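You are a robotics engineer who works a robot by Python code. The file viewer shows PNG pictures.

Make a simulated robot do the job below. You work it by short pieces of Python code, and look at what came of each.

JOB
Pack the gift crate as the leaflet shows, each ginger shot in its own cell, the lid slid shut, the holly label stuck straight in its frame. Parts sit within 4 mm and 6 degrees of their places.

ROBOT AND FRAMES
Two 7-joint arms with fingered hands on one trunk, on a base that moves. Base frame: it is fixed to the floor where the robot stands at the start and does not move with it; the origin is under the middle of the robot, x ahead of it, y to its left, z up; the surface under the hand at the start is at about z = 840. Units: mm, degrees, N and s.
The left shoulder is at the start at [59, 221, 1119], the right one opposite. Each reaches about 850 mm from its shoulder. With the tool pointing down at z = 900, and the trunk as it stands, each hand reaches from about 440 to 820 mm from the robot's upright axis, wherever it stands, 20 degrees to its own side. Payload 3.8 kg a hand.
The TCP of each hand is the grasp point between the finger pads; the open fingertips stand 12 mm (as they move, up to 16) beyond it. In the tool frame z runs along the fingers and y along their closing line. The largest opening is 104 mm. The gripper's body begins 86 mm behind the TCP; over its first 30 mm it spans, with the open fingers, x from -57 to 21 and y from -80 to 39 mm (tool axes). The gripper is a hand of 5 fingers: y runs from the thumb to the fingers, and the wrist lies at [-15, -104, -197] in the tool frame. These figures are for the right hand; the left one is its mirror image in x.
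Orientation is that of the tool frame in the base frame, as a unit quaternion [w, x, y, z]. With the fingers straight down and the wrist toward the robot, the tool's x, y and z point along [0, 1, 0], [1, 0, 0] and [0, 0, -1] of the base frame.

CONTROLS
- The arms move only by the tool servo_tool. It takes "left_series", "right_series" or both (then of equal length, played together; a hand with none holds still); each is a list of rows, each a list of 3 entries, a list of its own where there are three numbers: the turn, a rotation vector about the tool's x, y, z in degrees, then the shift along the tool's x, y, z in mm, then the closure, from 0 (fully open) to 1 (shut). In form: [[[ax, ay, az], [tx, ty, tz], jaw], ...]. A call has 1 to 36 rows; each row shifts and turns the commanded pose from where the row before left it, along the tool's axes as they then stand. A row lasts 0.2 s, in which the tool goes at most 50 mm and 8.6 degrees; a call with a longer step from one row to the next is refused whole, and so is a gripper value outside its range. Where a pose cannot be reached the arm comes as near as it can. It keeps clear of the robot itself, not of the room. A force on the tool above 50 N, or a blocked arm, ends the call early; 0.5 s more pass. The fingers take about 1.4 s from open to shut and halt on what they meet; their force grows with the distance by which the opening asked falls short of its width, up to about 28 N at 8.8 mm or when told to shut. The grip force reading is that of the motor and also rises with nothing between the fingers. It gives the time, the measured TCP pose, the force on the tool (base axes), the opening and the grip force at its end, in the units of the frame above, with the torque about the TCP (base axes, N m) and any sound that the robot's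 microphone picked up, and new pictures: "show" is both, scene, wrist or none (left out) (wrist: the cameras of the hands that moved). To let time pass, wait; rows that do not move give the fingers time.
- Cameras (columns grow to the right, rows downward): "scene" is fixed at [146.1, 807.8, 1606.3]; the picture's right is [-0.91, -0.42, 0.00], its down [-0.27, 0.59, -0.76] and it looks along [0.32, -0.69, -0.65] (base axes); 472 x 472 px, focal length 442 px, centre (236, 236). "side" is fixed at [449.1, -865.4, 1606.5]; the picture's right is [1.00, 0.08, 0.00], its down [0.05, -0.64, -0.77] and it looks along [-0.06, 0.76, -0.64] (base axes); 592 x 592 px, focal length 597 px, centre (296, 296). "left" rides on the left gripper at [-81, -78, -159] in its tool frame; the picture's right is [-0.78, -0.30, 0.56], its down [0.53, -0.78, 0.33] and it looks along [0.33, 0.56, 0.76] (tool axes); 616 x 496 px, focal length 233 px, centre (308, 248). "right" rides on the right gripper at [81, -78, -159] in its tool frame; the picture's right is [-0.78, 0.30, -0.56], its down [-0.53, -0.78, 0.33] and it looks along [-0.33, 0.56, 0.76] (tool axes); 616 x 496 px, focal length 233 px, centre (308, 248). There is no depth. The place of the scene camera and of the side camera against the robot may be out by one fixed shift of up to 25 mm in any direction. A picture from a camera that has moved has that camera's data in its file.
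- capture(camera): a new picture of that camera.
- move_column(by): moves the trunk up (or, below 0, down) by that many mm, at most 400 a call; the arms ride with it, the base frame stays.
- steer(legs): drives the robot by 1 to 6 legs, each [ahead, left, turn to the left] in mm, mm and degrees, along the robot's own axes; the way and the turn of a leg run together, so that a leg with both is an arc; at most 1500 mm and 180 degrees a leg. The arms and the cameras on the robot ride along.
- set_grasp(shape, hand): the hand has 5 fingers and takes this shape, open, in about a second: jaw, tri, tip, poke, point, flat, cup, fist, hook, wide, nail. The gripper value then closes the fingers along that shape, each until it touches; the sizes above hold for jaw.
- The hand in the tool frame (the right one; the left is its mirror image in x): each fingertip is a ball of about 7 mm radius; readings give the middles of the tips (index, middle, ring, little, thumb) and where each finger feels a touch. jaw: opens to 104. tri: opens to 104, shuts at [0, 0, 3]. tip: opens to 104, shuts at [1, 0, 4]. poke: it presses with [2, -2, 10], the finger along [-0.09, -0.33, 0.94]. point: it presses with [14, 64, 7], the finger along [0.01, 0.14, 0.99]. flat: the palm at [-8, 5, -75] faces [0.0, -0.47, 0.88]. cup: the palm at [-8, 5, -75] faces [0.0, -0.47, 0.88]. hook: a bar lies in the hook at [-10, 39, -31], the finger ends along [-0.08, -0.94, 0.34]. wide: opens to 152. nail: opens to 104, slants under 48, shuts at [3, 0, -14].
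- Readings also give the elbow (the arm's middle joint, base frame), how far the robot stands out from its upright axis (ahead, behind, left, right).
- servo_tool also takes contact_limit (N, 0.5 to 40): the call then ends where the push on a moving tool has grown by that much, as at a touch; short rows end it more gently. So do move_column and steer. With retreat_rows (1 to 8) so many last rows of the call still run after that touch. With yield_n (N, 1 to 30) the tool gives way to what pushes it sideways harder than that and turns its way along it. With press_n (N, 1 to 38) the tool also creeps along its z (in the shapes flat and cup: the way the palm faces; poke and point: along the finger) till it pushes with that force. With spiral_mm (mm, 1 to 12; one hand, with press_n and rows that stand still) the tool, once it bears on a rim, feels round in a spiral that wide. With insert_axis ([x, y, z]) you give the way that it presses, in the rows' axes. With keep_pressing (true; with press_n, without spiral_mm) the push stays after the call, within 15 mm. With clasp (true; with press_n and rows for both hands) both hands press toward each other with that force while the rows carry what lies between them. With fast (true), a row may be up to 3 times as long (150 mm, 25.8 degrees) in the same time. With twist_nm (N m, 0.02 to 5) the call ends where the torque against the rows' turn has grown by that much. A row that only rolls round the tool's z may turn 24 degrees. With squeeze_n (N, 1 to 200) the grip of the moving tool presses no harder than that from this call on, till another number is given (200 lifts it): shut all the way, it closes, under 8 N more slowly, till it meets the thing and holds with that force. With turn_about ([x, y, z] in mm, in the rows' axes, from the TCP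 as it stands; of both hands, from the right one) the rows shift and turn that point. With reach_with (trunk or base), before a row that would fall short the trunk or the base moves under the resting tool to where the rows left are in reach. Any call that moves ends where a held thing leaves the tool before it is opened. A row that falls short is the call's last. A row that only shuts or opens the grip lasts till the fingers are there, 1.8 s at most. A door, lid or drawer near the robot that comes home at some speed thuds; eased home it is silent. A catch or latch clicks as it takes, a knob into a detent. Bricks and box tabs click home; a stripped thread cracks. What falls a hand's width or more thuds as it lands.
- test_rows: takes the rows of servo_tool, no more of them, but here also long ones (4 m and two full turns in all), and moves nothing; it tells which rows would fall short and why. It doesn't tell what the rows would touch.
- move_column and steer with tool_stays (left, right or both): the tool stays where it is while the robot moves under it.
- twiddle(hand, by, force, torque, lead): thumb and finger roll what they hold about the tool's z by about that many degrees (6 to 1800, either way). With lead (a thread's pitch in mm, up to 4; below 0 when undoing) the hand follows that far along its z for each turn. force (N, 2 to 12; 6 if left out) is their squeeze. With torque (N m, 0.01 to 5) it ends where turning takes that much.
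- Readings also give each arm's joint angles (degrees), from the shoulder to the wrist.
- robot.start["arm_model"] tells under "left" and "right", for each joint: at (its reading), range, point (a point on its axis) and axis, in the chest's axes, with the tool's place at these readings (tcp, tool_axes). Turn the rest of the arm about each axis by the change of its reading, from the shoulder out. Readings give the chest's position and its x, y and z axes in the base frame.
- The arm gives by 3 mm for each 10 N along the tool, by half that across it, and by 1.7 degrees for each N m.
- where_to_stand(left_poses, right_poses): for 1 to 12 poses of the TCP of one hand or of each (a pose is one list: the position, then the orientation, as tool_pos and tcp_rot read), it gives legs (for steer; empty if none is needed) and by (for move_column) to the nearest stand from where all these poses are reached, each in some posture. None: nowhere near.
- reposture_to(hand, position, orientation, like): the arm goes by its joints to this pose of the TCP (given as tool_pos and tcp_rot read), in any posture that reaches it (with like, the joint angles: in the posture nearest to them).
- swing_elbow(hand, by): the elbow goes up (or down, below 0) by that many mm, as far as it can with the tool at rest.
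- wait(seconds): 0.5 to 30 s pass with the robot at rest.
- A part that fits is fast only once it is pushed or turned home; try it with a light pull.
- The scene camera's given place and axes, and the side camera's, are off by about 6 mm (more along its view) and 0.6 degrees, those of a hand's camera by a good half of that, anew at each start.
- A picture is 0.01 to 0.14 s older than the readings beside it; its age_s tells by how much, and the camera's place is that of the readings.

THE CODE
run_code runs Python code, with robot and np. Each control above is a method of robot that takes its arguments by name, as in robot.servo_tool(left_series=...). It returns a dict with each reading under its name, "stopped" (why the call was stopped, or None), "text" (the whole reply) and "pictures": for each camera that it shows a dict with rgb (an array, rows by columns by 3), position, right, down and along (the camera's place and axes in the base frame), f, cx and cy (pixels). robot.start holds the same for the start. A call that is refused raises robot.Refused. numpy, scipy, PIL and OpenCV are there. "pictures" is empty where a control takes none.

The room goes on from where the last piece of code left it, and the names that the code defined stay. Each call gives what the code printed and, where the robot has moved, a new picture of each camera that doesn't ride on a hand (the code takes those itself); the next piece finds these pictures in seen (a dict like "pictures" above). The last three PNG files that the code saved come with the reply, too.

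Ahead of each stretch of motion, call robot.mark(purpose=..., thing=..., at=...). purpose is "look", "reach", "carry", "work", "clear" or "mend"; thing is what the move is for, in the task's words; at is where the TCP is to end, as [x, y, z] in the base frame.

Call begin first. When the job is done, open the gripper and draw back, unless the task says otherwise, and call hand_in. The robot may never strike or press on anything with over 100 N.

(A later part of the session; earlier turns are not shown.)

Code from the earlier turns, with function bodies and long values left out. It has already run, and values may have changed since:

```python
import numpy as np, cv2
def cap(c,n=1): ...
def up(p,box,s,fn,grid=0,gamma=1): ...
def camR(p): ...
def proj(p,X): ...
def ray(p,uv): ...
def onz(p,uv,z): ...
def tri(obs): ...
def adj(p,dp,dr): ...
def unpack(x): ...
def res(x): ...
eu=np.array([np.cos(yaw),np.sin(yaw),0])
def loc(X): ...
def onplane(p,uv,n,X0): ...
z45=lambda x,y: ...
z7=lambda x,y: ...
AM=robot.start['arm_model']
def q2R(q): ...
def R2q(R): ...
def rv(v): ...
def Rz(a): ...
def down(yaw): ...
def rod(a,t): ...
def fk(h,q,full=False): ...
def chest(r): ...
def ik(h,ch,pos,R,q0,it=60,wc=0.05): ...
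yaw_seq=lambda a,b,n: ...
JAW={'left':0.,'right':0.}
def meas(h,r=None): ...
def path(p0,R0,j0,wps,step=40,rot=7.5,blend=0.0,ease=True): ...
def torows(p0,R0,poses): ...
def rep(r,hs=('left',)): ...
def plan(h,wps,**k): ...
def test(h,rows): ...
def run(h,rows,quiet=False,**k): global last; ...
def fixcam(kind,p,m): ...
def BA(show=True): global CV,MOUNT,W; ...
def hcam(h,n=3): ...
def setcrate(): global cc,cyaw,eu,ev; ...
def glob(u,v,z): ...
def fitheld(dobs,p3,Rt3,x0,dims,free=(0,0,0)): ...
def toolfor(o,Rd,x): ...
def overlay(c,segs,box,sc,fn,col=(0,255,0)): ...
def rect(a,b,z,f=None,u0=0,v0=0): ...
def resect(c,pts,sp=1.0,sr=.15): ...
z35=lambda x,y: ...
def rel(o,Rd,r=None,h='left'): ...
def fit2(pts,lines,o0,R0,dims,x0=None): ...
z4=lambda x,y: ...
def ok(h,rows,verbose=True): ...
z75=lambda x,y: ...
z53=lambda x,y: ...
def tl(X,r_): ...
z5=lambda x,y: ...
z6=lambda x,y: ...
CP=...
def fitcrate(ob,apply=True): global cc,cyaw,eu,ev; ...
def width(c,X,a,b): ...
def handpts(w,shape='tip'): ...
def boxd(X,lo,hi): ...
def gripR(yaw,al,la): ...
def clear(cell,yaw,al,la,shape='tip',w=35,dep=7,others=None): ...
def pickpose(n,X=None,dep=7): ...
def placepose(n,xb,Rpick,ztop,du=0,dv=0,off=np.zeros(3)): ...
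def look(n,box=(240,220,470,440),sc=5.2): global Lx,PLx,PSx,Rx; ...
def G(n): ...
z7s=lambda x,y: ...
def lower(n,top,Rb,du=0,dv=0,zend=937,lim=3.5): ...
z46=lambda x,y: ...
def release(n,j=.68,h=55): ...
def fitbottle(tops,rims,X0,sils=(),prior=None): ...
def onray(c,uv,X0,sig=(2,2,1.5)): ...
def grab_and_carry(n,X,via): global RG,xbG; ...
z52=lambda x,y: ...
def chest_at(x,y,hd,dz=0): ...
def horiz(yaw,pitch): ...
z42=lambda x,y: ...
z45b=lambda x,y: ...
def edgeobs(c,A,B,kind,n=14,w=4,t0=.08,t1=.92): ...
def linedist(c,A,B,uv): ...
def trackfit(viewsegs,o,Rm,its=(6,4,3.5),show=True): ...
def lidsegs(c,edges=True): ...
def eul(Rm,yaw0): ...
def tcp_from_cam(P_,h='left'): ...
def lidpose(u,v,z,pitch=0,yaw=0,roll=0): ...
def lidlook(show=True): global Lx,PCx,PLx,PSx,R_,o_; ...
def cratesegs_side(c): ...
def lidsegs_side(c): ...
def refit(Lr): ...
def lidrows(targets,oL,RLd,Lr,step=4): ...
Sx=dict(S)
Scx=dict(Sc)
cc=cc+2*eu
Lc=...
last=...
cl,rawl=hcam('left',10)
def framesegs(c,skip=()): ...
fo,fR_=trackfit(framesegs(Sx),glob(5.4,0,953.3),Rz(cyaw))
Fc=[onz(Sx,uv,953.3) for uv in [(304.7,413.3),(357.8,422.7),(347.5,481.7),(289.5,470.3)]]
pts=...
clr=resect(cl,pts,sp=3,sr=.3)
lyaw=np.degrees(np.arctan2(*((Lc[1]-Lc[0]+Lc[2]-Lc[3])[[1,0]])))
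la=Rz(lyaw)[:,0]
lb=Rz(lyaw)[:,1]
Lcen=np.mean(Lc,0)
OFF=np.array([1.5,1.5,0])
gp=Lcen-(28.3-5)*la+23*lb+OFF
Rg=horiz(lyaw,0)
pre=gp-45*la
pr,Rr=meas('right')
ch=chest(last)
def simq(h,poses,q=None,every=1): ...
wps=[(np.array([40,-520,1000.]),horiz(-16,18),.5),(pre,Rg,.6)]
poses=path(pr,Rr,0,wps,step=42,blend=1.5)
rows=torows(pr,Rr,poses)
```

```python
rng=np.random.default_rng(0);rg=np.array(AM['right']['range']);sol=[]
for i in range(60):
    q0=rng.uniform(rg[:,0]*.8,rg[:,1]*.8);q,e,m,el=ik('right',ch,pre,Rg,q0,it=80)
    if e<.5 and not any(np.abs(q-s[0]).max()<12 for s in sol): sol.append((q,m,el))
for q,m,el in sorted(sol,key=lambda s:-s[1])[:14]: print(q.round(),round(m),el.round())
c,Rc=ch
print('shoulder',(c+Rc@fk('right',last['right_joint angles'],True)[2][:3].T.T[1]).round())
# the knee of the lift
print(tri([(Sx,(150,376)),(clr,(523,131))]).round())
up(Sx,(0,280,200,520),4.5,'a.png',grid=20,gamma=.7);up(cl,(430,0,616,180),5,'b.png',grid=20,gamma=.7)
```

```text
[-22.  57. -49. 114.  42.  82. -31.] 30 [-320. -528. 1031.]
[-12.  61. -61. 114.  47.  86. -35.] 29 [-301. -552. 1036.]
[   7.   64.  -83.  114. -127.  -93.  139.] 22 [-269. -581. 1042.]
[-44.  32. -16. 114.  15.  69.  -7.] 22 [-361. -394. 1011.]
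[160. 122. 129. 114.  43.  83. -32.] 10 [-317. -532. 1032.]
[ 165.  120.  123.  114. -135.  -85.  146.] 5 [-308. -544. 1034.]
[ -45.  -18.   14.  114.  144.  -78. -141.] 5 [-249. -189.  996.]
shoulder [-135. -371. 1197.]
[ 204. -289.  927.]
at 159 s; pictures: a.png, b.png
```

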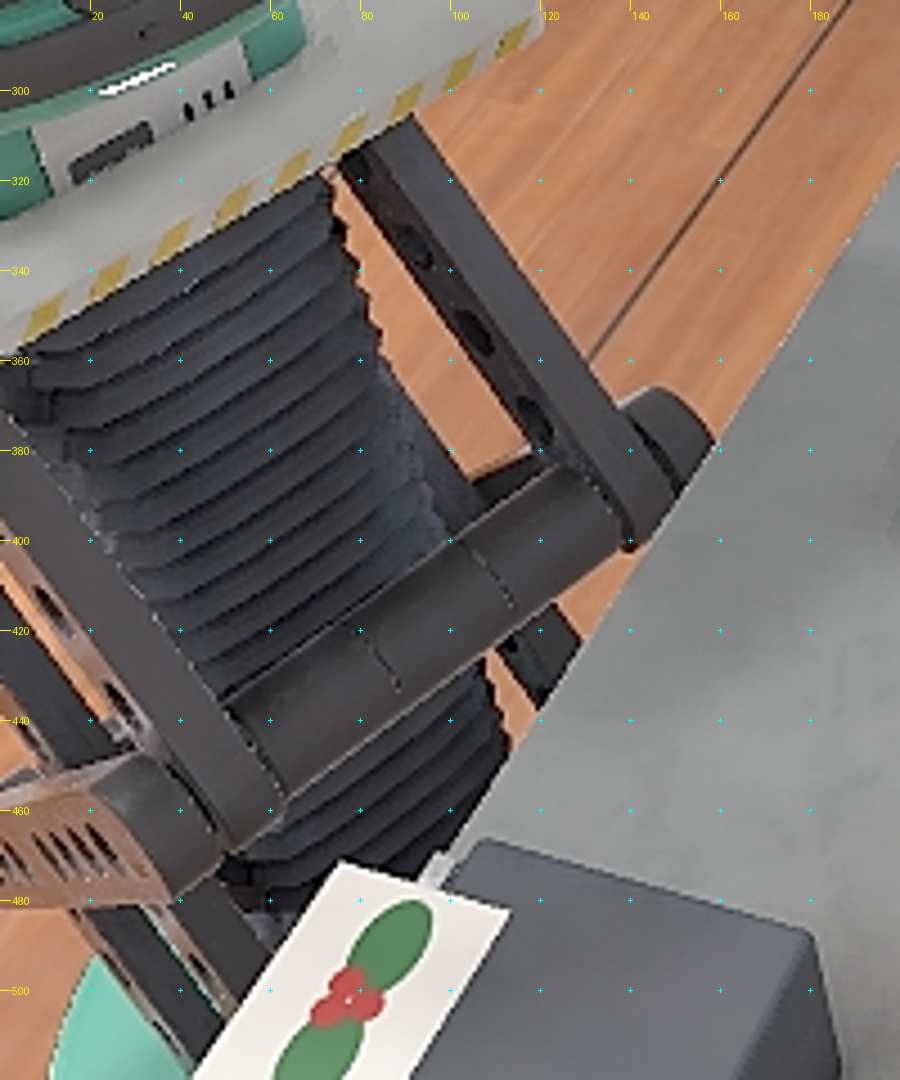

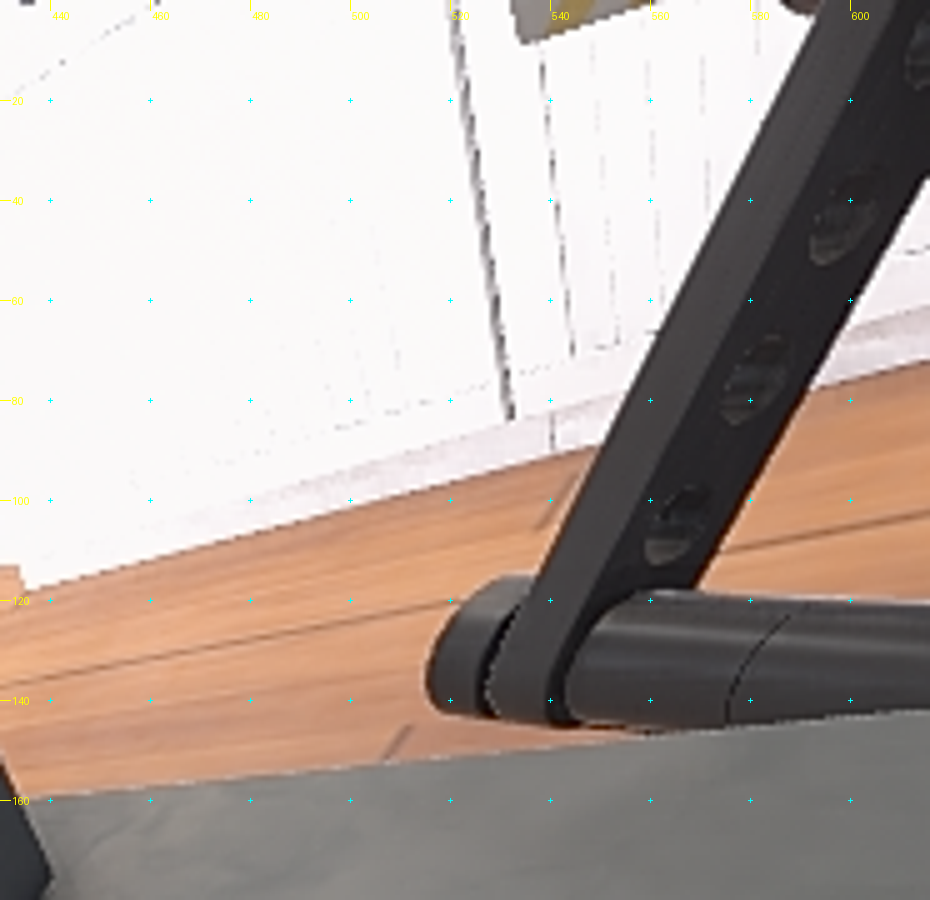

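```python
bx,by,bh=last['robot x, y, heading']
def rb(X): return (Rz(-bh)@(np.array(X)-[bx,by,0])).round()
def trr(ob):
    X=tri(ob);print(X.round(),rb(X),[(proj(c,X)-uv).round(1).tolist() for c,uv in ob]);return X
K1=trr([(Sx,(47,455)),(clr,(536,131))])
K2=trr([(Sx,(82,425)),(clr,(580,132))])
for nm,P in (('pre',pre),('gp',gp)):
    print(nm,'tcp',rb(P),'cam',rb(P+Rg@[81,-78,-159]),'wrist',rb(P+Rg@[-15,-104,-197]),'thumb base',rb(P+Rg@[24,-68,-90]))
up(Scx,(340,190,472,472),3.6,'a.png',grid=20,gamma=.7)
for z in (750,800,850): print(z,rb(onz(Sx,(47,455),z)),rb(onz(Sx,(140,388),z)))
for z in (950,1000,1050): print(z,rb(onz(Sx,(120,287),z)),rb(onz(Sx,(0,360),z)))
```

```text
[  11. -323.  773.] [ 130. -100.  773.] [[0.0, 0.0], [0.0, -0.0]]
[  49. -264.  778.] [128. -30. 778.] [[0.3, 0.6], [0.5, -0.7]]
pre tcp [ 269. -151.  917.] cam [  91. -138.  839.] wrist [  93. -241.  813.] thumb base [ 177. -164.  849.]
gp tcp [ 310. -134.  917.] cam [ 133. -121.  839.] wrist [ 135. -224.  813.] thumb base [ 218. -147.  849.]
750 [111. -95. 750.] [113.  99. 750.]
800 [ 152. -107.  800.] [155.  76. 800.]
850 [ 194. -118.  850.] [196.  53. 850.]
950 [ 71. 132. 950.] [ 74. -91. 950.]
1000 [ 128.   99. 1000.] [ 131. -106. 1000.]
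1050 [ 186.   67. 1050.] [ 188. -122. 1050.]
at 159 s; pictures: a.png
```

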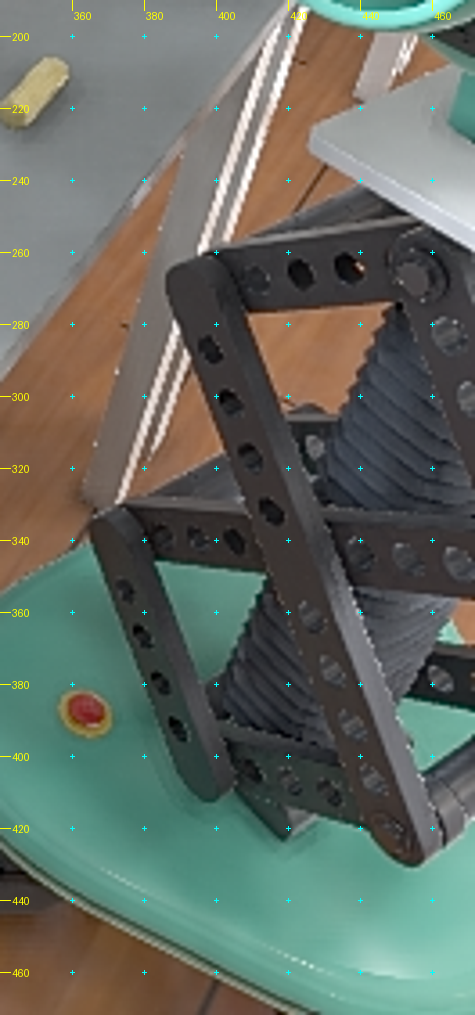

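```python
HY=8
Rg=horiz(lyaw+HY,0)
gp=Lcen-(28.3-5.5)*la-23*lb+OFF;pre=gp-50*Rg[:,2]
print(gp,pre)
for nm,P in (('pre',pre),('gp',gp)):
    print(nm,'tcp',rb(P),'cam',rb(P+Rg@[81,-78,-159]),'wrist',rb(P+Rg@[-15,-104,-197]),'thumb base',rb(P+Rg@[24,-68,-90]),(P+Rg@[0,-68,-60]).round())
qt,e,m,el=ik('right',ch,pre,Rg,[-22,57,-49,114,42,82,-31],it=100);print(qt.round(),e,m,el.round())
q0=np.array(last['right_joint angles'])
for t in np.linspace(0,1,16):
    q=q0+(qt-q0)*t;p,R,pts_,_=fk('right',q,True);p=c+Rc@p;R=Rc@R
    d=pre-pr;s=np.clip((p-pr)@d/(d@d),0,1)
    print(round(t,2),p.round(),'off line',round(np.linalg.norm(pr+s*d-p)),'z',R[:,2].round(2),'cam',(p+R@[81,-78,-159]).round(),'wr',(p+R@[-15,-104,-197]).round(),'el',(c+Rc@pts_[3]).round())
```

```text
[ 131.  -498.7  916.5] [  81.1 -495.2  916.5]
pre tcp [ 286. -202.  917.] cam [ 108. -213.  839.] wrist [ 124. -315.  813.] thumb base [ 196. -227.  849.] [  21. -491.  848.]
gp tcp [ 329. -176.  917.] cam [ 151. -188.  839.] wrist [ 167. -290.  813.] thumb base [ 239. -201.  849.] [  71. -494.  848.]
[-20.  67. -46. 110.  44.  86. -18.] 4.869917976106147e-13 28.932245443916656 [-315. -563. 1066.]
0.0 [  39. -759. 1281.] off line 1 z [-0.  0. -1.] cam [  21. -648. 1440.] wr [ -55. -713. 1478.] el [-297. -598. 1287.]
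0.07 [  74. -792. 1244.] off line 58 z [ 0.1 -0.1 -1. ] cam [  43. -674. 1395.] wr [ -34. -738. 1431.] el [-292. -607. 1274.]
0.13 [ 105. -819. 1204.] off line 112 z [ 0.1 -0.1 -1. ] cam [  61. -693. 1345.] wr [ -16. -758. 1381.] el [-287. -614. 1259.]
0.2 [ 132. -839. 1162.] off line 159 z [ 0.2 -0.2 -1. ] cam [  74. -706. 1292.] wr [  -2. -771. 1327.] el [-283. -620. 1243.]
0.27 [ 155. -849. 1119.] off line 199 z [ 0.3 -0.2 -0.9] cam [  83. -712. 1237.] wr [   8. -779. 1272.] el [-280. -624. 1227.]
0.33 [ 174. -851. 1077.] off line 229 z [ 0.3 -0.3 -0.9] cam [  88. -711. 1181.] wr [  14. -780. 1216.] el [-278. -627. 1211.]
0.4 [ 189. -843. 1037.] off line 250 z [ 0.4 -0.3 -0.9] cam [  87. -703. 1126.] wr [  16. -775. 1160.] el [-277. -628. 1194.]
0.47 [ 200. -825.  999.] off line 261 z [ 0.5 -0.3 -0.8] cam [  83. -689. 1072.] wr [  14. -763. 1105.] el [-277. -627. 1177.]
0.53 [ 206. -798.  964.] off line 261 z [ 0.6 -0.3 -0.8] cam [  74. -668. 1022.] wr [   8. -746. 1052.] el [-279. -624. 1161.]
0.6 [ 207. -764.  936.] off line 250 z [ 0.7 -0.3 -0.7] cam [  61. -641.  976.] wr [  -2. -723. 1003.] el [-281. -620. 1144.]
0.67 [ 202. -722.  913.] off line 228 z [ 0.8 -0.2 -0.6] cam [  45. -610.  935.] wr [ -15. -695.  957.] el [-285. -614. 1129.]
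0.73 [ 191. -676.  899.] off line 196 z [ 0.8 -0.2 -0.5] cam [  25. -573.  901.] wr [ -31. -662.  916.] el [-289. -607. 1114.]
0.8 [ 173. -628.  892.] off line 156 z [ 0.9 -0.1 -0.4] cam [   4. -533.  873.] wr [ -50. -625.  881.] el [-294. -598. 1100.]
0.87 [ 148. -580.  893.] off line 108 z [ 0.9 -0.1 -0.3] cam [ -20. -491.  854.] wr [ -71. -585.  852.] el [-300. -587. 1088.]
0.93 [ 118. -535.  902.] off line 56 z [ 1.  -0.1 -0.1] cam [ -46. -447.  842.] wr [ -93. -541.  829.] el [-307. -576. 1076.]
1.0 [  81. -495.  917.] off line 0 z [ 1.  -0.1  0. ] cam [ -72. -403.  839.] wr [-116. -496.  813.] el [-315. -563. 1066.]
at 159 s; pictures: none, as the robot has not moved
```

```python
from scipy.interpolate import CubicSpline
mid=np.array([125,-670,1090.]);Rm=horiz(-10,18)
qm,e,m,el=ik('right',ch,mid,Rm,(q0+qt)/2+[0,0,0,10,0,20,0],it=60,wc=0.01);print(qm.round(),e,m)
def fkw(h,q):
    p,R=fk(h,q);return c+Rc@p,Rc@R
def jposes(qs,n=200):
    cs=CubicSpline(np.linspace(0,1,len(qs)),qs,bc_type='natural');return [fkw('right',cs(t))+(cs(t),) for t in np.linspace(0,1,n)]
JP=jposes([q0,qm],100)
wps=[(p,R,0.3*(i+1)/10) for i,(p,R,q) in enumerate(JP[9::10])]+[(np.array([72,-535,975.]),horiz(lyaw+HY-1,3),.5),(pre,Rg,.55)]
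poses=path(pr,Rr,0,wps,step=44,rot=7.8,blend=1.0)
q=simq('right',poses)
rows=torows(pr,Rr,poses);print(robot.test_rows(right_series=rows)['text'])
tl=glob(-8,-23,985);Rt=Rz(cyaw)@rv([0,38,0])@horiz(HY,0)
ext=[(gp,Rg,1),(gp+[-25,5,15],Rg,1),(gp+[0,20,90],Rg,1),(tl+[0,0,50],Rt,1),(tl,Rt,1)]
simq('right',path(pre,Rg,.5,ext,step=45),q)
print(robot.test_rows(right_series=torows(pr,Rr,poses+ext))['text'])
```

```text
[ 17. 117. -58. 131.  85.  69.  -2.] 4.842084213400589e-13 13.340055878932276
[  57. -768. 1269.] [ 27. 107.  12. 100. 105. -81.  12.] 0.0 34 el [-298. -596. 1292.] wr [ -44. -716. 1462.] cam [  32. -652. 1424.]
[  90. -783. 1246.] [ 24. 103.  12. 103.  99. -73.  12.] 0.0 41 el [-293. -606. 1274.] wr [ -25. -722. 1427.] cam [  51. -657. 1390.]
[ 121. -794. 1219.] [ 22.  98.  10. 106.  93. -65.  11.] 0.0 38 el [-287. -616. 1250.] wr [  -9. -727. 1388.] cam [  66. -661. 1350.]
[ 150. -799. 1189.] [ 23.  87.   9. 109.  82. -61.   9.] 0.0 35 el [-275. -629. 1194.] wr [   2. -730. 1342.] cam [  75. -662. 1306.]
[ 172. -796. 1160.] [ 19.  71.  15. 112.  72. -61.   2.] 0.0 32 el [-255. -627. 1119.] wr [   6. -730. 1293.] cam [  78. -658. 1260.]
[ 187. -786. 1133.] [ 10.  64.  20. 115.  70. -53.  -5.] 0.0 29 el [-256. -611. 1079.] wr [   3. -726. 1246.] cam [  73. -651. 1216.]
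[ 193. -769. 1111.] [  3.  54.  24. 118.  72. -47. -14.] 0.0 26 el [-256. -583. 1034.] wr [  -6. -719. 1201.] cam [  61. -640. 1176.]
[ 190. -748. 1095.] [ -1.  43.  28. 121.  77. -44. -27.] 0.0 23 el [-252. -545.  991.] wr [ -20. -709. 1159.] cam [  45. -626. 1141.]
[ 180. -725. 1086.] [ -4.  31.  31. 124.  84. -45. -40.] 0.0 20 el [-239. -496.  953.] wr [ -39. -695. 1123.] cam [  25. -610. 1112.]
[ 162. -702. 1083.] [ -6.  19.  36. 127.  92. -48. -52.] 0.0 17 el [-222. -444.  926.] wr [ -59. -678. 1091.] cam [   2. -591. 1090.]
[ 141. -681. 1084.] [ -9.   9.  39. 129. 102. -50. -62.] 0.0 15 el [-213. -395.  915.] wr [ -81. -658. 1063.] cam [ -20. -571. 1071.]
[ 121. -655. 1075.] [-14.   1.  40. 131. 112. -52. -73.] 0.0 13 el [-212. -348.  914.] wr [ -97. -634. 1031.] cam [ -37. -547. 1046.]
[ 107. -625. 1052.] [-20.  -5.  40. 131. 121. -56. -84.] 0.0 13 el [-219. -307.  923.] wr [-108. -609.  995.] cam [ -51. -520. 1012.]
[  95. -594. 1025.] [-26.  -9.  37. 129. 129. -62. -95.] 0.0 14 el [-226. -272.  936.] wr [-117. -582.  955.] cam [ -63. -492.  975.]
[  83. -562.  998.] [ -31.  -13.   34.  126.  135.  -68. -105.] 0.0 10 el [-233. -246.  950.] wr [-124. -555.  915.] cam [ -74. -464.  937.]
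[  77. -533.  968.] [ -34.  -14.   31.  120.  139.  -75. -114.] 0.0 9 el [-237. -233.  959.] wr [-126. -531.  873.] cam [ -78. -438.  898.]
[  78. -507.  934.] [ -35.  -14.   27.  114.  141.  -80. -121.] 0.0 9 el [-238. -228.  962.] wr [-121. -507.  833.] cam [ -75. -414.  859.]
[  81. -495.  916.] [ -35.  -14.   25.  110.  141.  -82. -125.] 0.0 9 el [-236. -228.  961.] wr [-116. -496.  812.] cam [ -72. -403.  838.]
every row is in reach
right fingertips at the last pose, as now bent (base frame): [[84.0, -489.0, 975.0], [84.0, -506.0, 976.0], [79.0, -523.0, 976.0], [59.0, -536.0, 974.0], [83.0, -495.0, 858.0]]
[  93. -496.  916.] [ -34.  -14.   24.  110.  141.  -81. -125.] 0.0 9 el [-232. -231.  958.] wr [-104. -497.  812.] cam [ -60. -404.  838.]
[ 118. -498.  916.] [ -32.  -14.   22.  109.  139.  -78. -126.] 0.0 9 el [-224. -237.  951.] wr [ -80. -499.  812.] cam [ -35. -406.  838.]
[ 114. -495.  927.] [ -33.  -14.   21.  112.  140.  -77. -126.] 0.0 9 el [-229. -233.  955.] wr [ -83. -496.  823.] cam [ -39. -403.  849.]
[ 117. -487.  963.] [ -37.  -14.   19.  120.  140.  -72. -124.] 0.0 9 el [-241. -222.  967.] wr [ -81. -488.  859.] cam [ -36. -395.  885.]
[ 130. -479. 1004.] [ -40.  -14.   15.  129.  138.  -66. -122.] 0.0 9 el [-250. -216.  975.] wr [ -67. -480.  900.] cam [ -23. -387.  926.]
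[ 172. -471. 1010.] [ -38.  -11.    9.  132.  131.  -55. -120.] 0.0 12 el [-251. -229.  967.] wr [ -34. -473.  923.] cam [  12. -380.  947.]
[ 215. -463. 1014.] [ -34.   -7.    2.  133.  123.  -43. -115.] 0.0 11 el [-248. -252.  953.] wr [   2. -466.  946.] cam [  49. -372.  967.]
[ 258. -455. 1018.] [ -27.   -1.   -5.  134.  112.  -29. -105.] 0.0 10 el [-241. -291.  935.] wr [  40. -459.  969.] cam [  87. -366.  987.]
[ 301. -446. 1022.] [-15.  16. -17. 132.  93.  -8. -80.] 0.0 12 el [-236. -388.  922.] wr [  80. -453.  992.] cam [ 127. -359. 1008.]
[ 344. -438. 1026.] [ -7.   8. -19. 129.  44. -17. -34.] 0.0 15 el [-182. -375.  907.] wr [ 121. -447. 1016.] cam [ 169. -353. 1028.]
[ 387. -430. 1030.] [  3.   7. -24. 124.  21. -24.  -9.] 0.0 20 el [-134. -398.  904.] wr [ 164. -441. 1040.] cam [ 212. -347. 1049.]
[ 430. -422. 1034.] [ 16.   9. -31. 117.   8. -31.  11.] 0.0 27 el [ -86. -442.  916.] wr [ 209. -436. 1063.] cam [ 257. -341. 1070.]
[ 445. -419. 1007.] [ 20.  12. -35. 112.   3. -28.  20.] 0.0 32 el [ -80. -463.  923.] wr [ 226. -434. 1044.] cam [ 273. -339. 1049.]
[ 445. -419.  985.] [ 20.  14. -37. 110.  -2. -24.  26.] 0.0 34 el [ -87. -470.  925.] wr [ 226. -434. 1022.] cam [ 273. -339. 1027.]
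every row is in reach
right fingertips at the last pose, as now bent (base frame): [[482.0, -416.0, 1030.0], [484.0, -433.0, 1029.0], [480.0, -451.0, 1030.0], [464.0, -466.0, 1038.0], [410.0, -414.0, 938.0]]
at 159 s; pictures: scene, side
```

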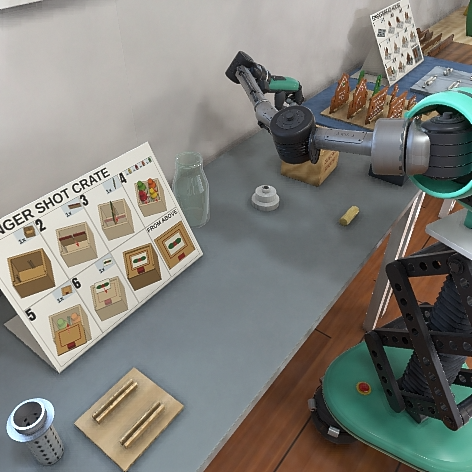

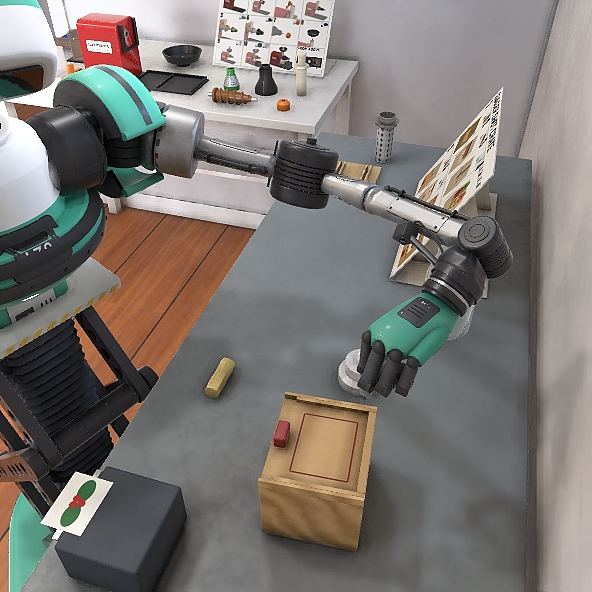

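```python
robot.mark(purpose='reach',thing='holly label',at=gp.round().tolist())
last=robot.set_grasp(shape='tri',hand='right');JAW['right']=0
pr,Rr=meas('right')
poses=path(pr,Rr,0,wps,step=44,rot=7.8,blend=1.0);rows=torows(pr,Rr,poses)
if ok('right',rows): run('right',rows);print(last['right_fingertips'])
ps=cap('side',6);Sx['rgb']=ps['rgb'];cl,rawl=hcam('left',6);cr,rawr=hcam('right',6)
up(Sx,(0,400,200,592),5,'a.png',grid=20,gamma=.8);up(cr,None,1.8,'b.png',gamma=.8);up(cl,(335,70,485,200),7,'c.png',grid=10,gamma=.7)
```

```text
18 every row is in reach
t 163.8 stopped None {}
right [  78.8 -495.3  915.6] yaw 87.8 z [99.7 -7.6  0. ] F [-0.5, -0.4, 0.1] M [0.0, 0.0, 0.04] w 45.8 g 0.0 q [ -40.   -1.   16.  110.  154.  -76. -136.] el [-292.6, -262.9, 969.7]
[[7.5, 30.4, 3.8], [-8.6, 30.2, 3.7], [-24.6, -6.6, -56.4], [-37.3, -7.6, -61.8], [-0.3, -29.9, 3.1]]
at 164 s; pictures: scene, side, a.png, b.png, c.png
```

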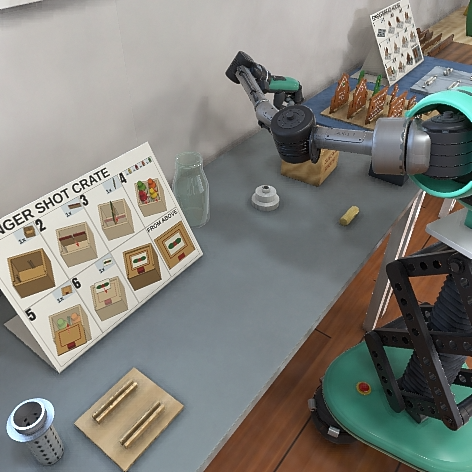

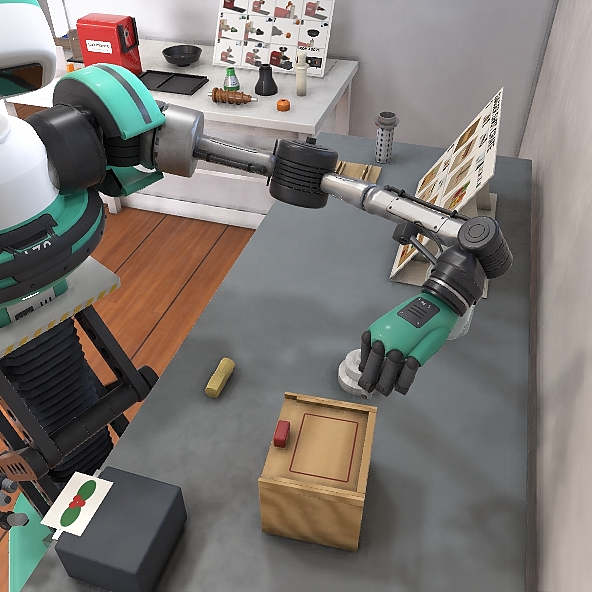

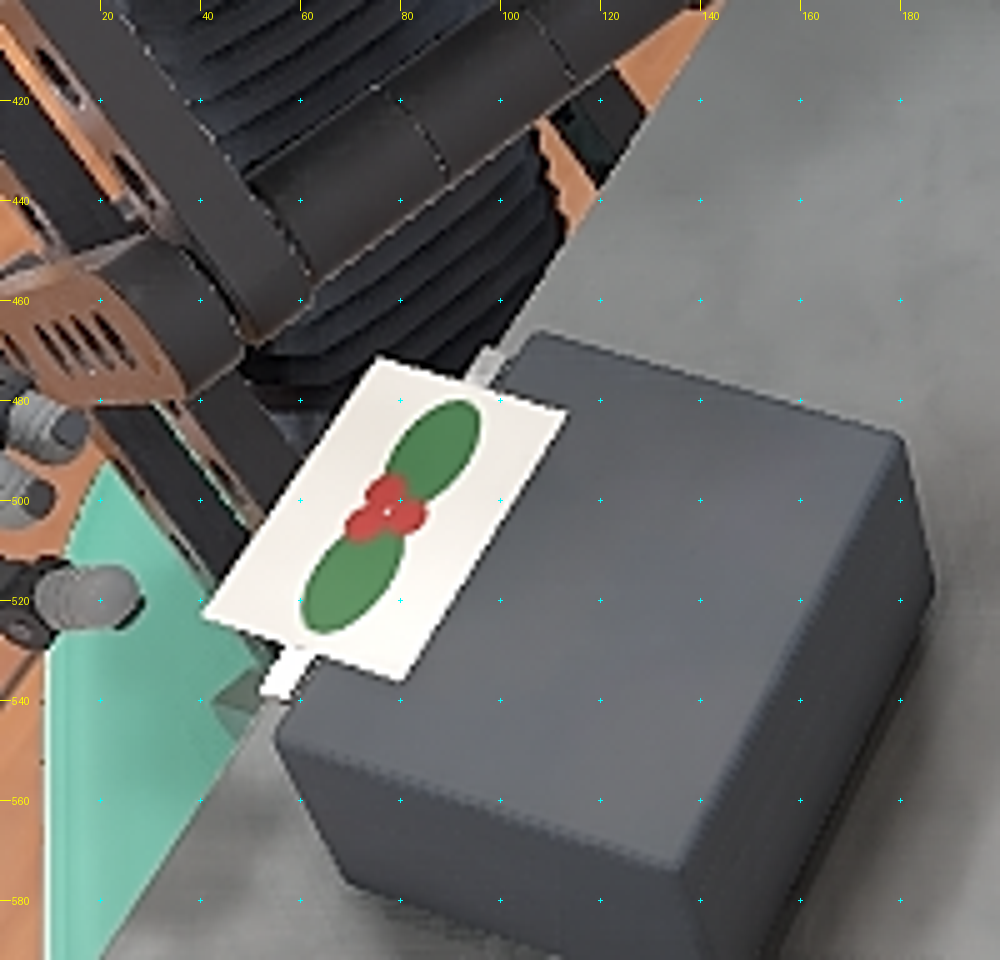

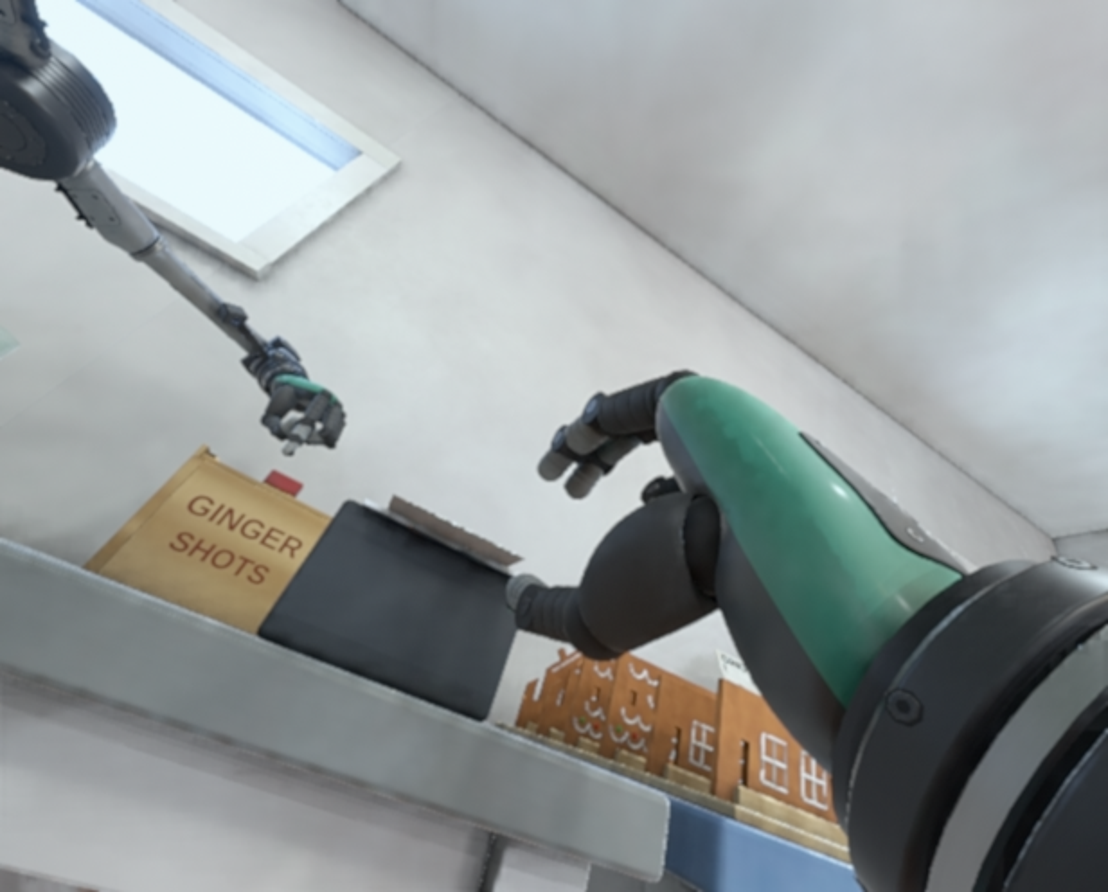

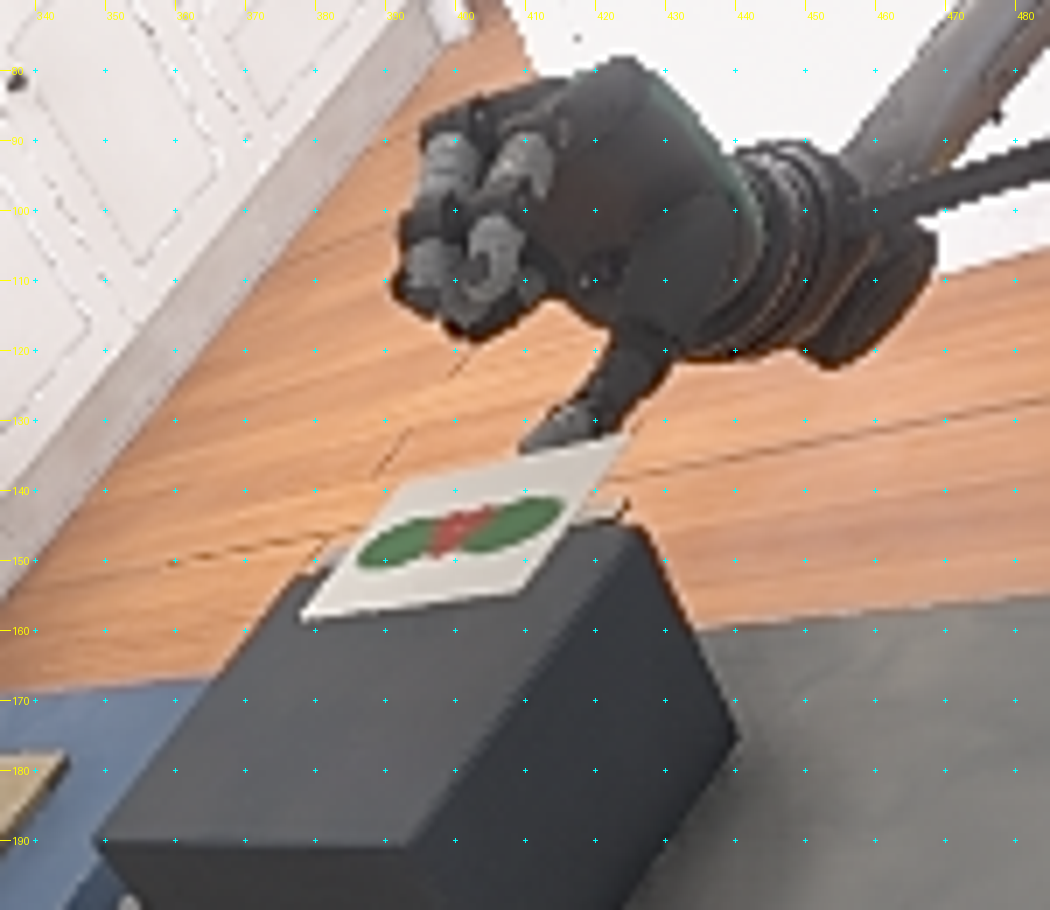

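```python
from PIL import ImageDraw
def marks(c,P,box,s,fn,r=7,gamma=.8,segs=()):
    im=up(c,box,s,fn,gamma=gamma,grid=10);d=ImageDraw.Draw(im)
    for X in P:
        uv=(proj(c,X)-box[:2])*s;dist=(X-c['position'])@camR(c)[:,2];rr=r*c['f']/dist*s
        d.ellipse([uv[0]-rr,uv[1]-rr,uv[0]+rr,uv[1]+rr],outline=(0,255,0))
    for a,b in segs: d.line([tuple((proj(c,a)-box[:2])*s),tuple((proj(c,b)-box[:2])*s)],fill=(255,0,255))
    im.save(fn)
def tips(h): 
    p,R=meas(h);return [p+R@np.array(t) for t in last[h+'_fingertips']]
T=tips('right');T3=[T[0],T[1],T[4]]
LS=[(Lc[i],Lc[(i+1)%4]) for i in range(4)]
clr=resect(cl,pts+[(Lc[0],(425.2,131.7)),(Lc[2],(377.7,158.8))],sp=3,sr=.3)
marks(Sx,T3,(0,460,120,545),8,'a.png',segs=LS);marks(cr,T3,(185,235,345,350),6.5,'b.png',segs=LS,gamma=.6);marks(clr,T3,(370,75,450,165),10,'c.png',segs=LS,gamma=.6)
print(rawr['position'],meas('right')[0]+meas('right')[1]@[81,-78,-159])
```

```text
resect [-0.48, -0.52, 1.25, 0.11, -0.09, -0.07] [ 1.  -0.3  0.9  0.3  1.1 -0.1 -0.1 -0.2 -1.6  0.1 -0.2 -1.2 -0.2  0.1 -0.5  0.6  0.6  0.2 -0.5 -0.1]
[ -73.8 -402.7  837.9] [ -73.6 -402.6  837.4]
at 164 s; pictures: a.png, b.png, c.png
```

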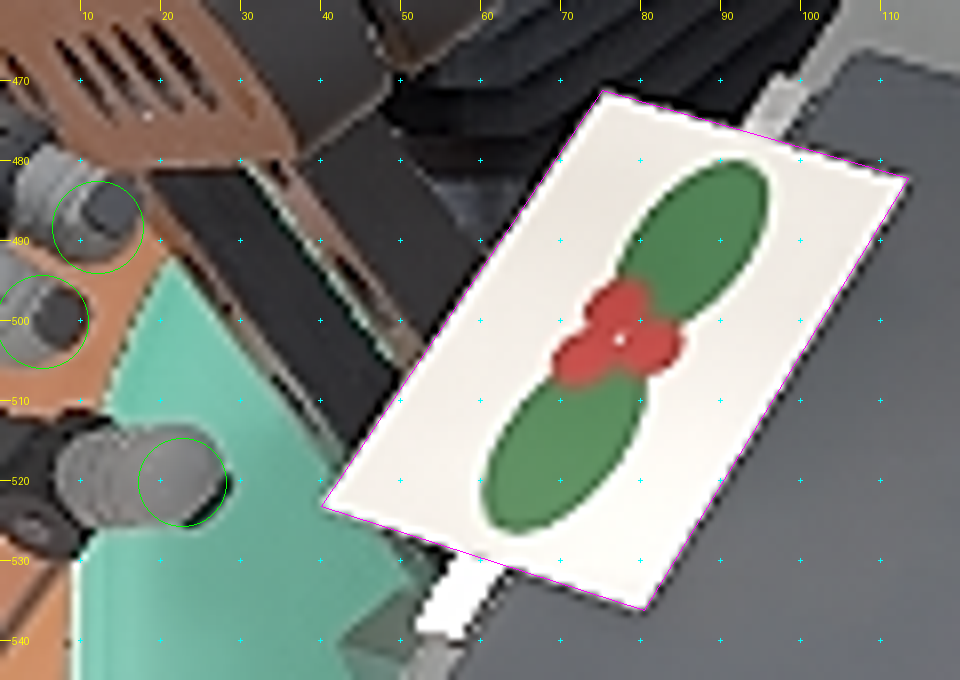

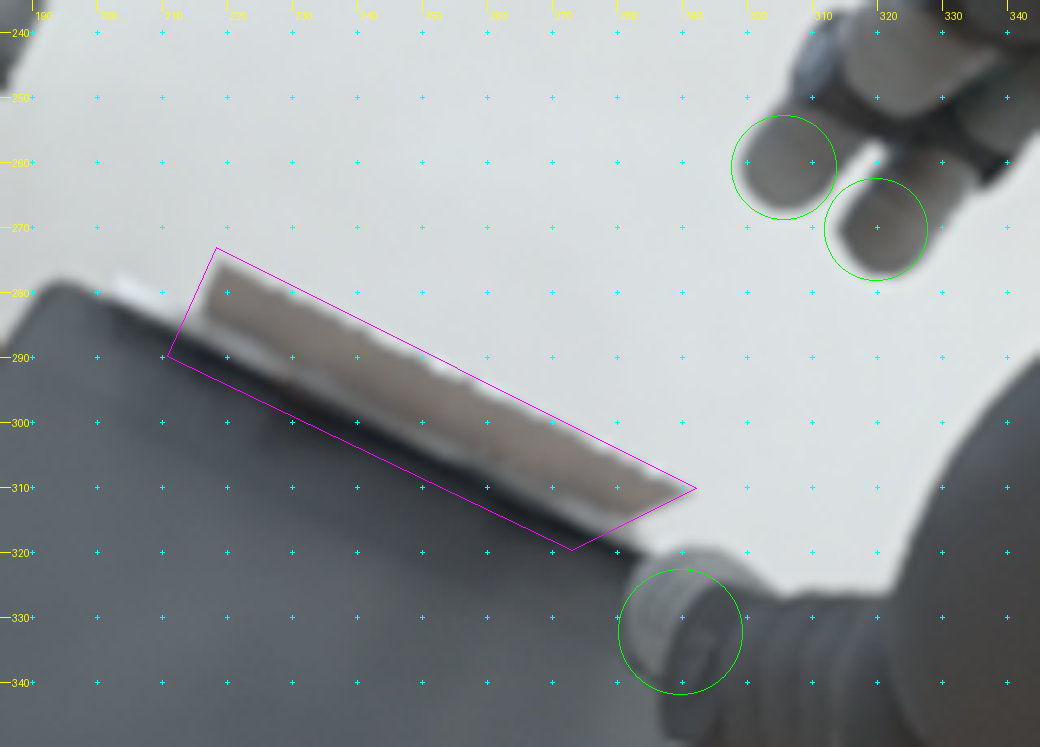

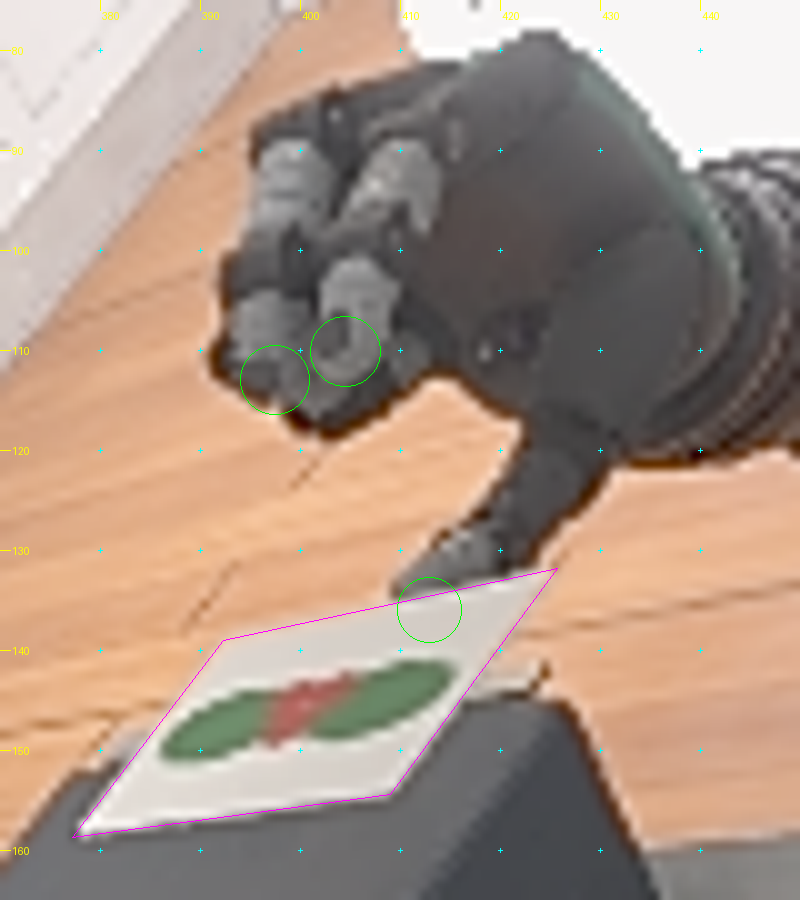

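```python
gp=Lcen-(28.3-5.5)*la-23*lb;gp[2]=914.4;print(gp)
rows=plan('right',[(gp,Rg,.82)],step=14)
if ok('right',rows): run('right',rows);print(last['right_fingertips'],last.get('right_touch'))
ps=cap('side',6);Sx['rgb']=ps['rgb'];cl,rawl=hcam('left',6);cr,rawr=hcam('right',6)
T=tips('right');T3=[T[0],T[1],T[4]]
clr=resect(cl,pts+[(Lc[0],(425.2,131.7)),(Lc[2],(377.7,158.8))],sp=3,sr=.3)
marks(Sx,T3,(0,460,120,545),8,'a.png',segs=LS);marks(cr,T3,(195,235,355,350),6.5,'b.png',segs=LS,gamma=.6);marks(clr,T3,(360,85,450,175),10,'c.png',segs=LS,gamma=.6)
```

```text
[ 129.5 -500.2  914.4]
5 every row is in reach
t 165.3 stopped None {}
right [ 132.4 -499.4  914.4] yaw 0.0 z [99.8 -6.8  0. ] F [0.8, -0.2, 0.5] M [-0.06, 0.01, -0.02] w 21.0 g 9.3 q [ -33.   -2.   12.  108.  151.  -70. -137.] el [-265.7, -277.4, 949.6]
[[7.2, 13.3, 4.0], [-9.1, 15.6, 2.4], [-24.6, -6.6, -56.4], [-35.6, -8.3, -62.6], [1.5, -14.4, 1.9]] None
resect [-0.67, -0.61, 1.24, 0.11, -0.09, -0.07] [ 1.  -0.3  0.9  0.3  1.1 -0.1 -0.1 -0.2 -1.6  0.1 -0.2 -1.2 -0.2  0.1 -0.5  0.6  0.6  0.2 -0.5 -0.1]
at 165 s; pictures: scene, side, a.png, b.png, c.png
```

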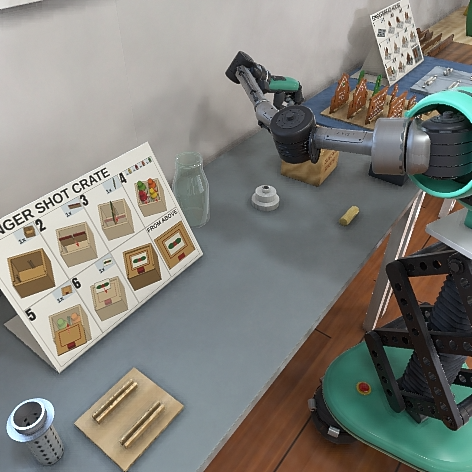

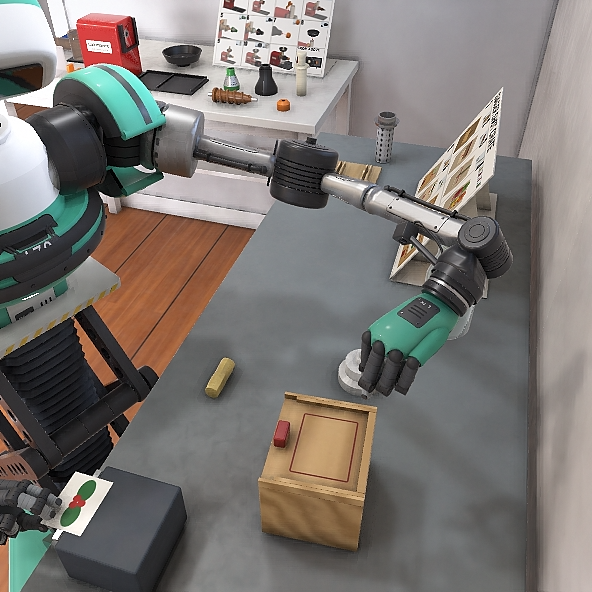

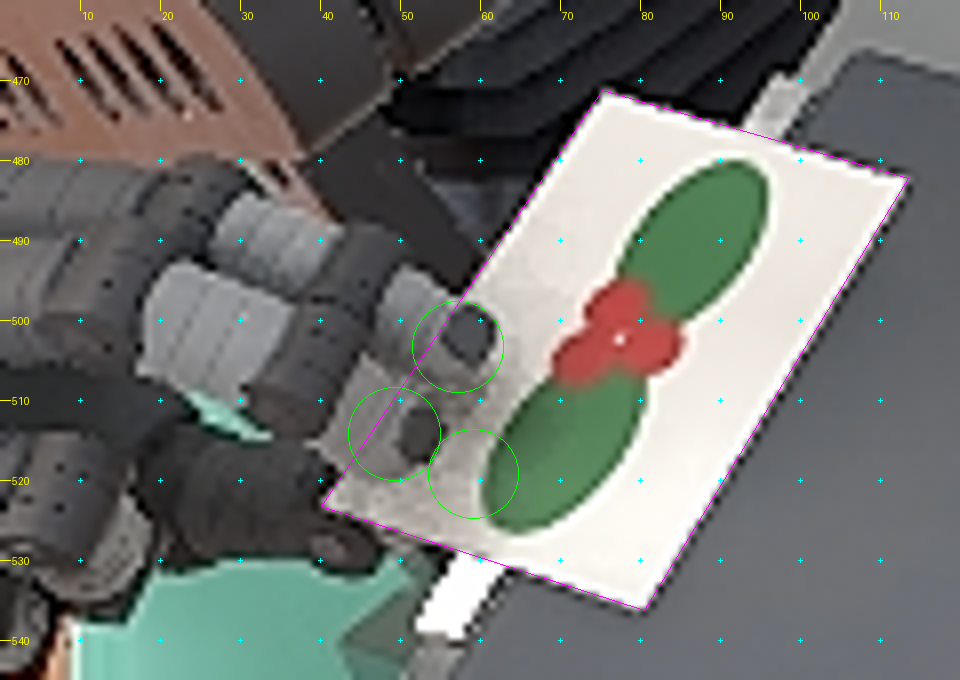

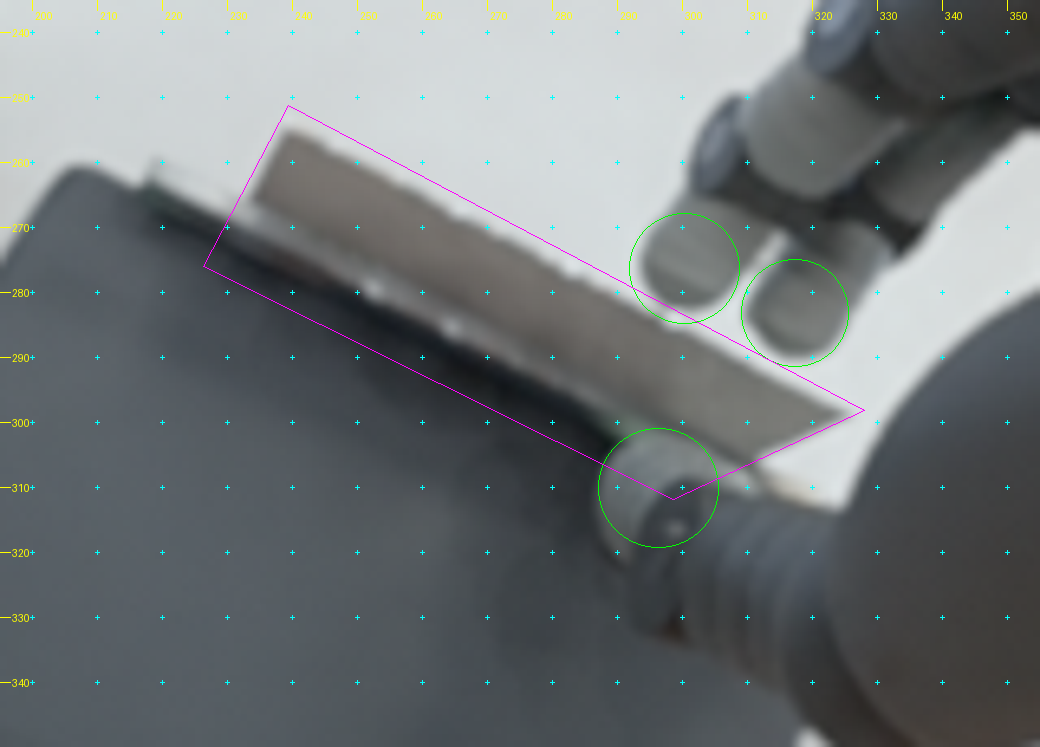

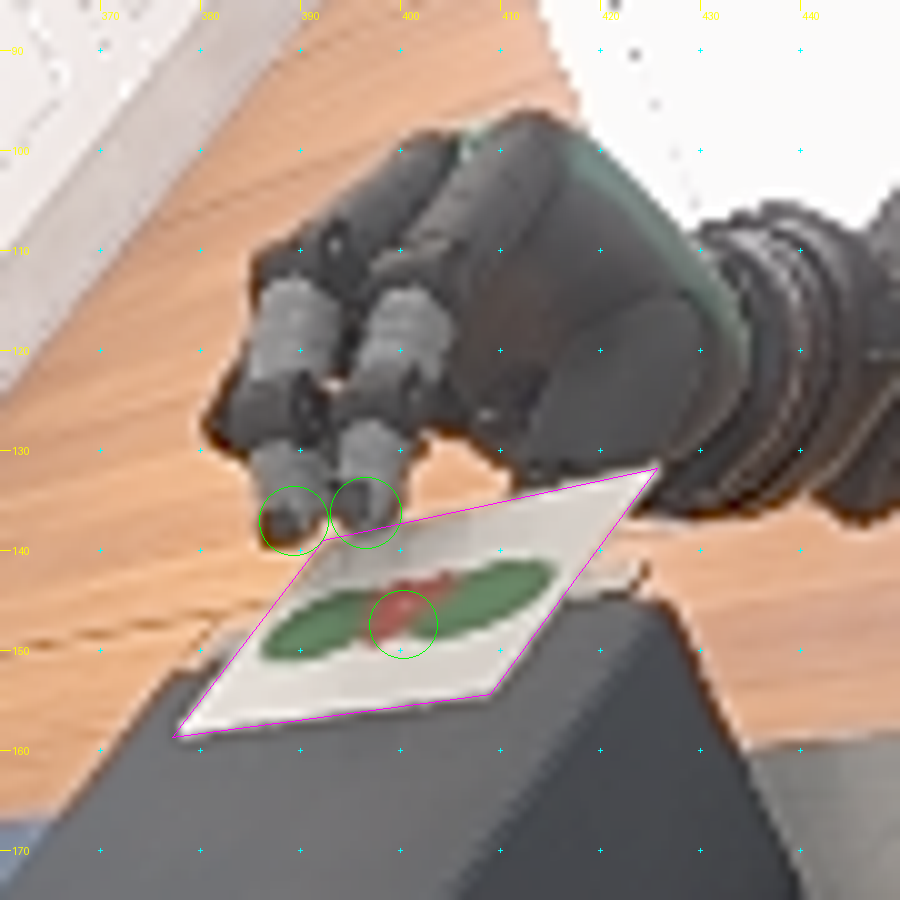

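```python
run('right',[[[0,0,0],[0,0,0],1.0]],squeeze_n=22);print(last['right_fingertips'],last.get('right_touch'))
ps=cap('side',6);Sx['rgb']=ps['rgb'];cl,rawl=hcam('left',6);cr,rawr=hcam('right',6)
T=tips('right');T3=[T[0],T[1],T[4]]
clr=resect(cl,pts+[(Lc[0],(425.2,131.7)),(Lc[2],(377.7,158.8))],sp=3,sr=.3)
marks(Sx,T3,(0,460,120,545),8,'a.png',segs=LS);marks(cr,T3,(195,205,425,380),4.5,'b.png',segs=LS,gamma=.6);marks(clr,T3,(360,85,450,175),10,'c.png',segs=LS,gamma=.6)
```

```text
t 166.6 stopped None {}
right [ 131.8 -498.2  913. ] yaw 178.1 z [99.8 -6.8  0.2] F [-0.7, 0.1, 1.9] M [0.04, -0.02, 0.01] w 0.0 g 22.3 q [ -33.   -2.   12.  108.  151.  -70. -137.] el [-265.7, -277.4, 949.6]
[[9.4, 5.1, 4.9], [-8.6, 7.0, 3.8], [-24.6, -6.6, -56.4], [-36.0, -8.2, -62.2], [0.0, -6.5, 3.4]] [[9.3, -0.7, 5.4], [-8.8, 1.0, 4.6], None, None, [0.9, 0.4, 2.0]]
resect [-0.48, -0.61, 1.15, 0.1, -0.09, -0.07] [ 1.  -0.3  0.9  0.3  1.1 -0.1 -0.1 -0.2 -1.6  0.1 -0.2 -1.2 -0.2  0.1 -0.5  0.6  0.6  0.2 -0.5 -0.1]
at 167 s; pictures: scene, side, a.png, b.png, c.png
```

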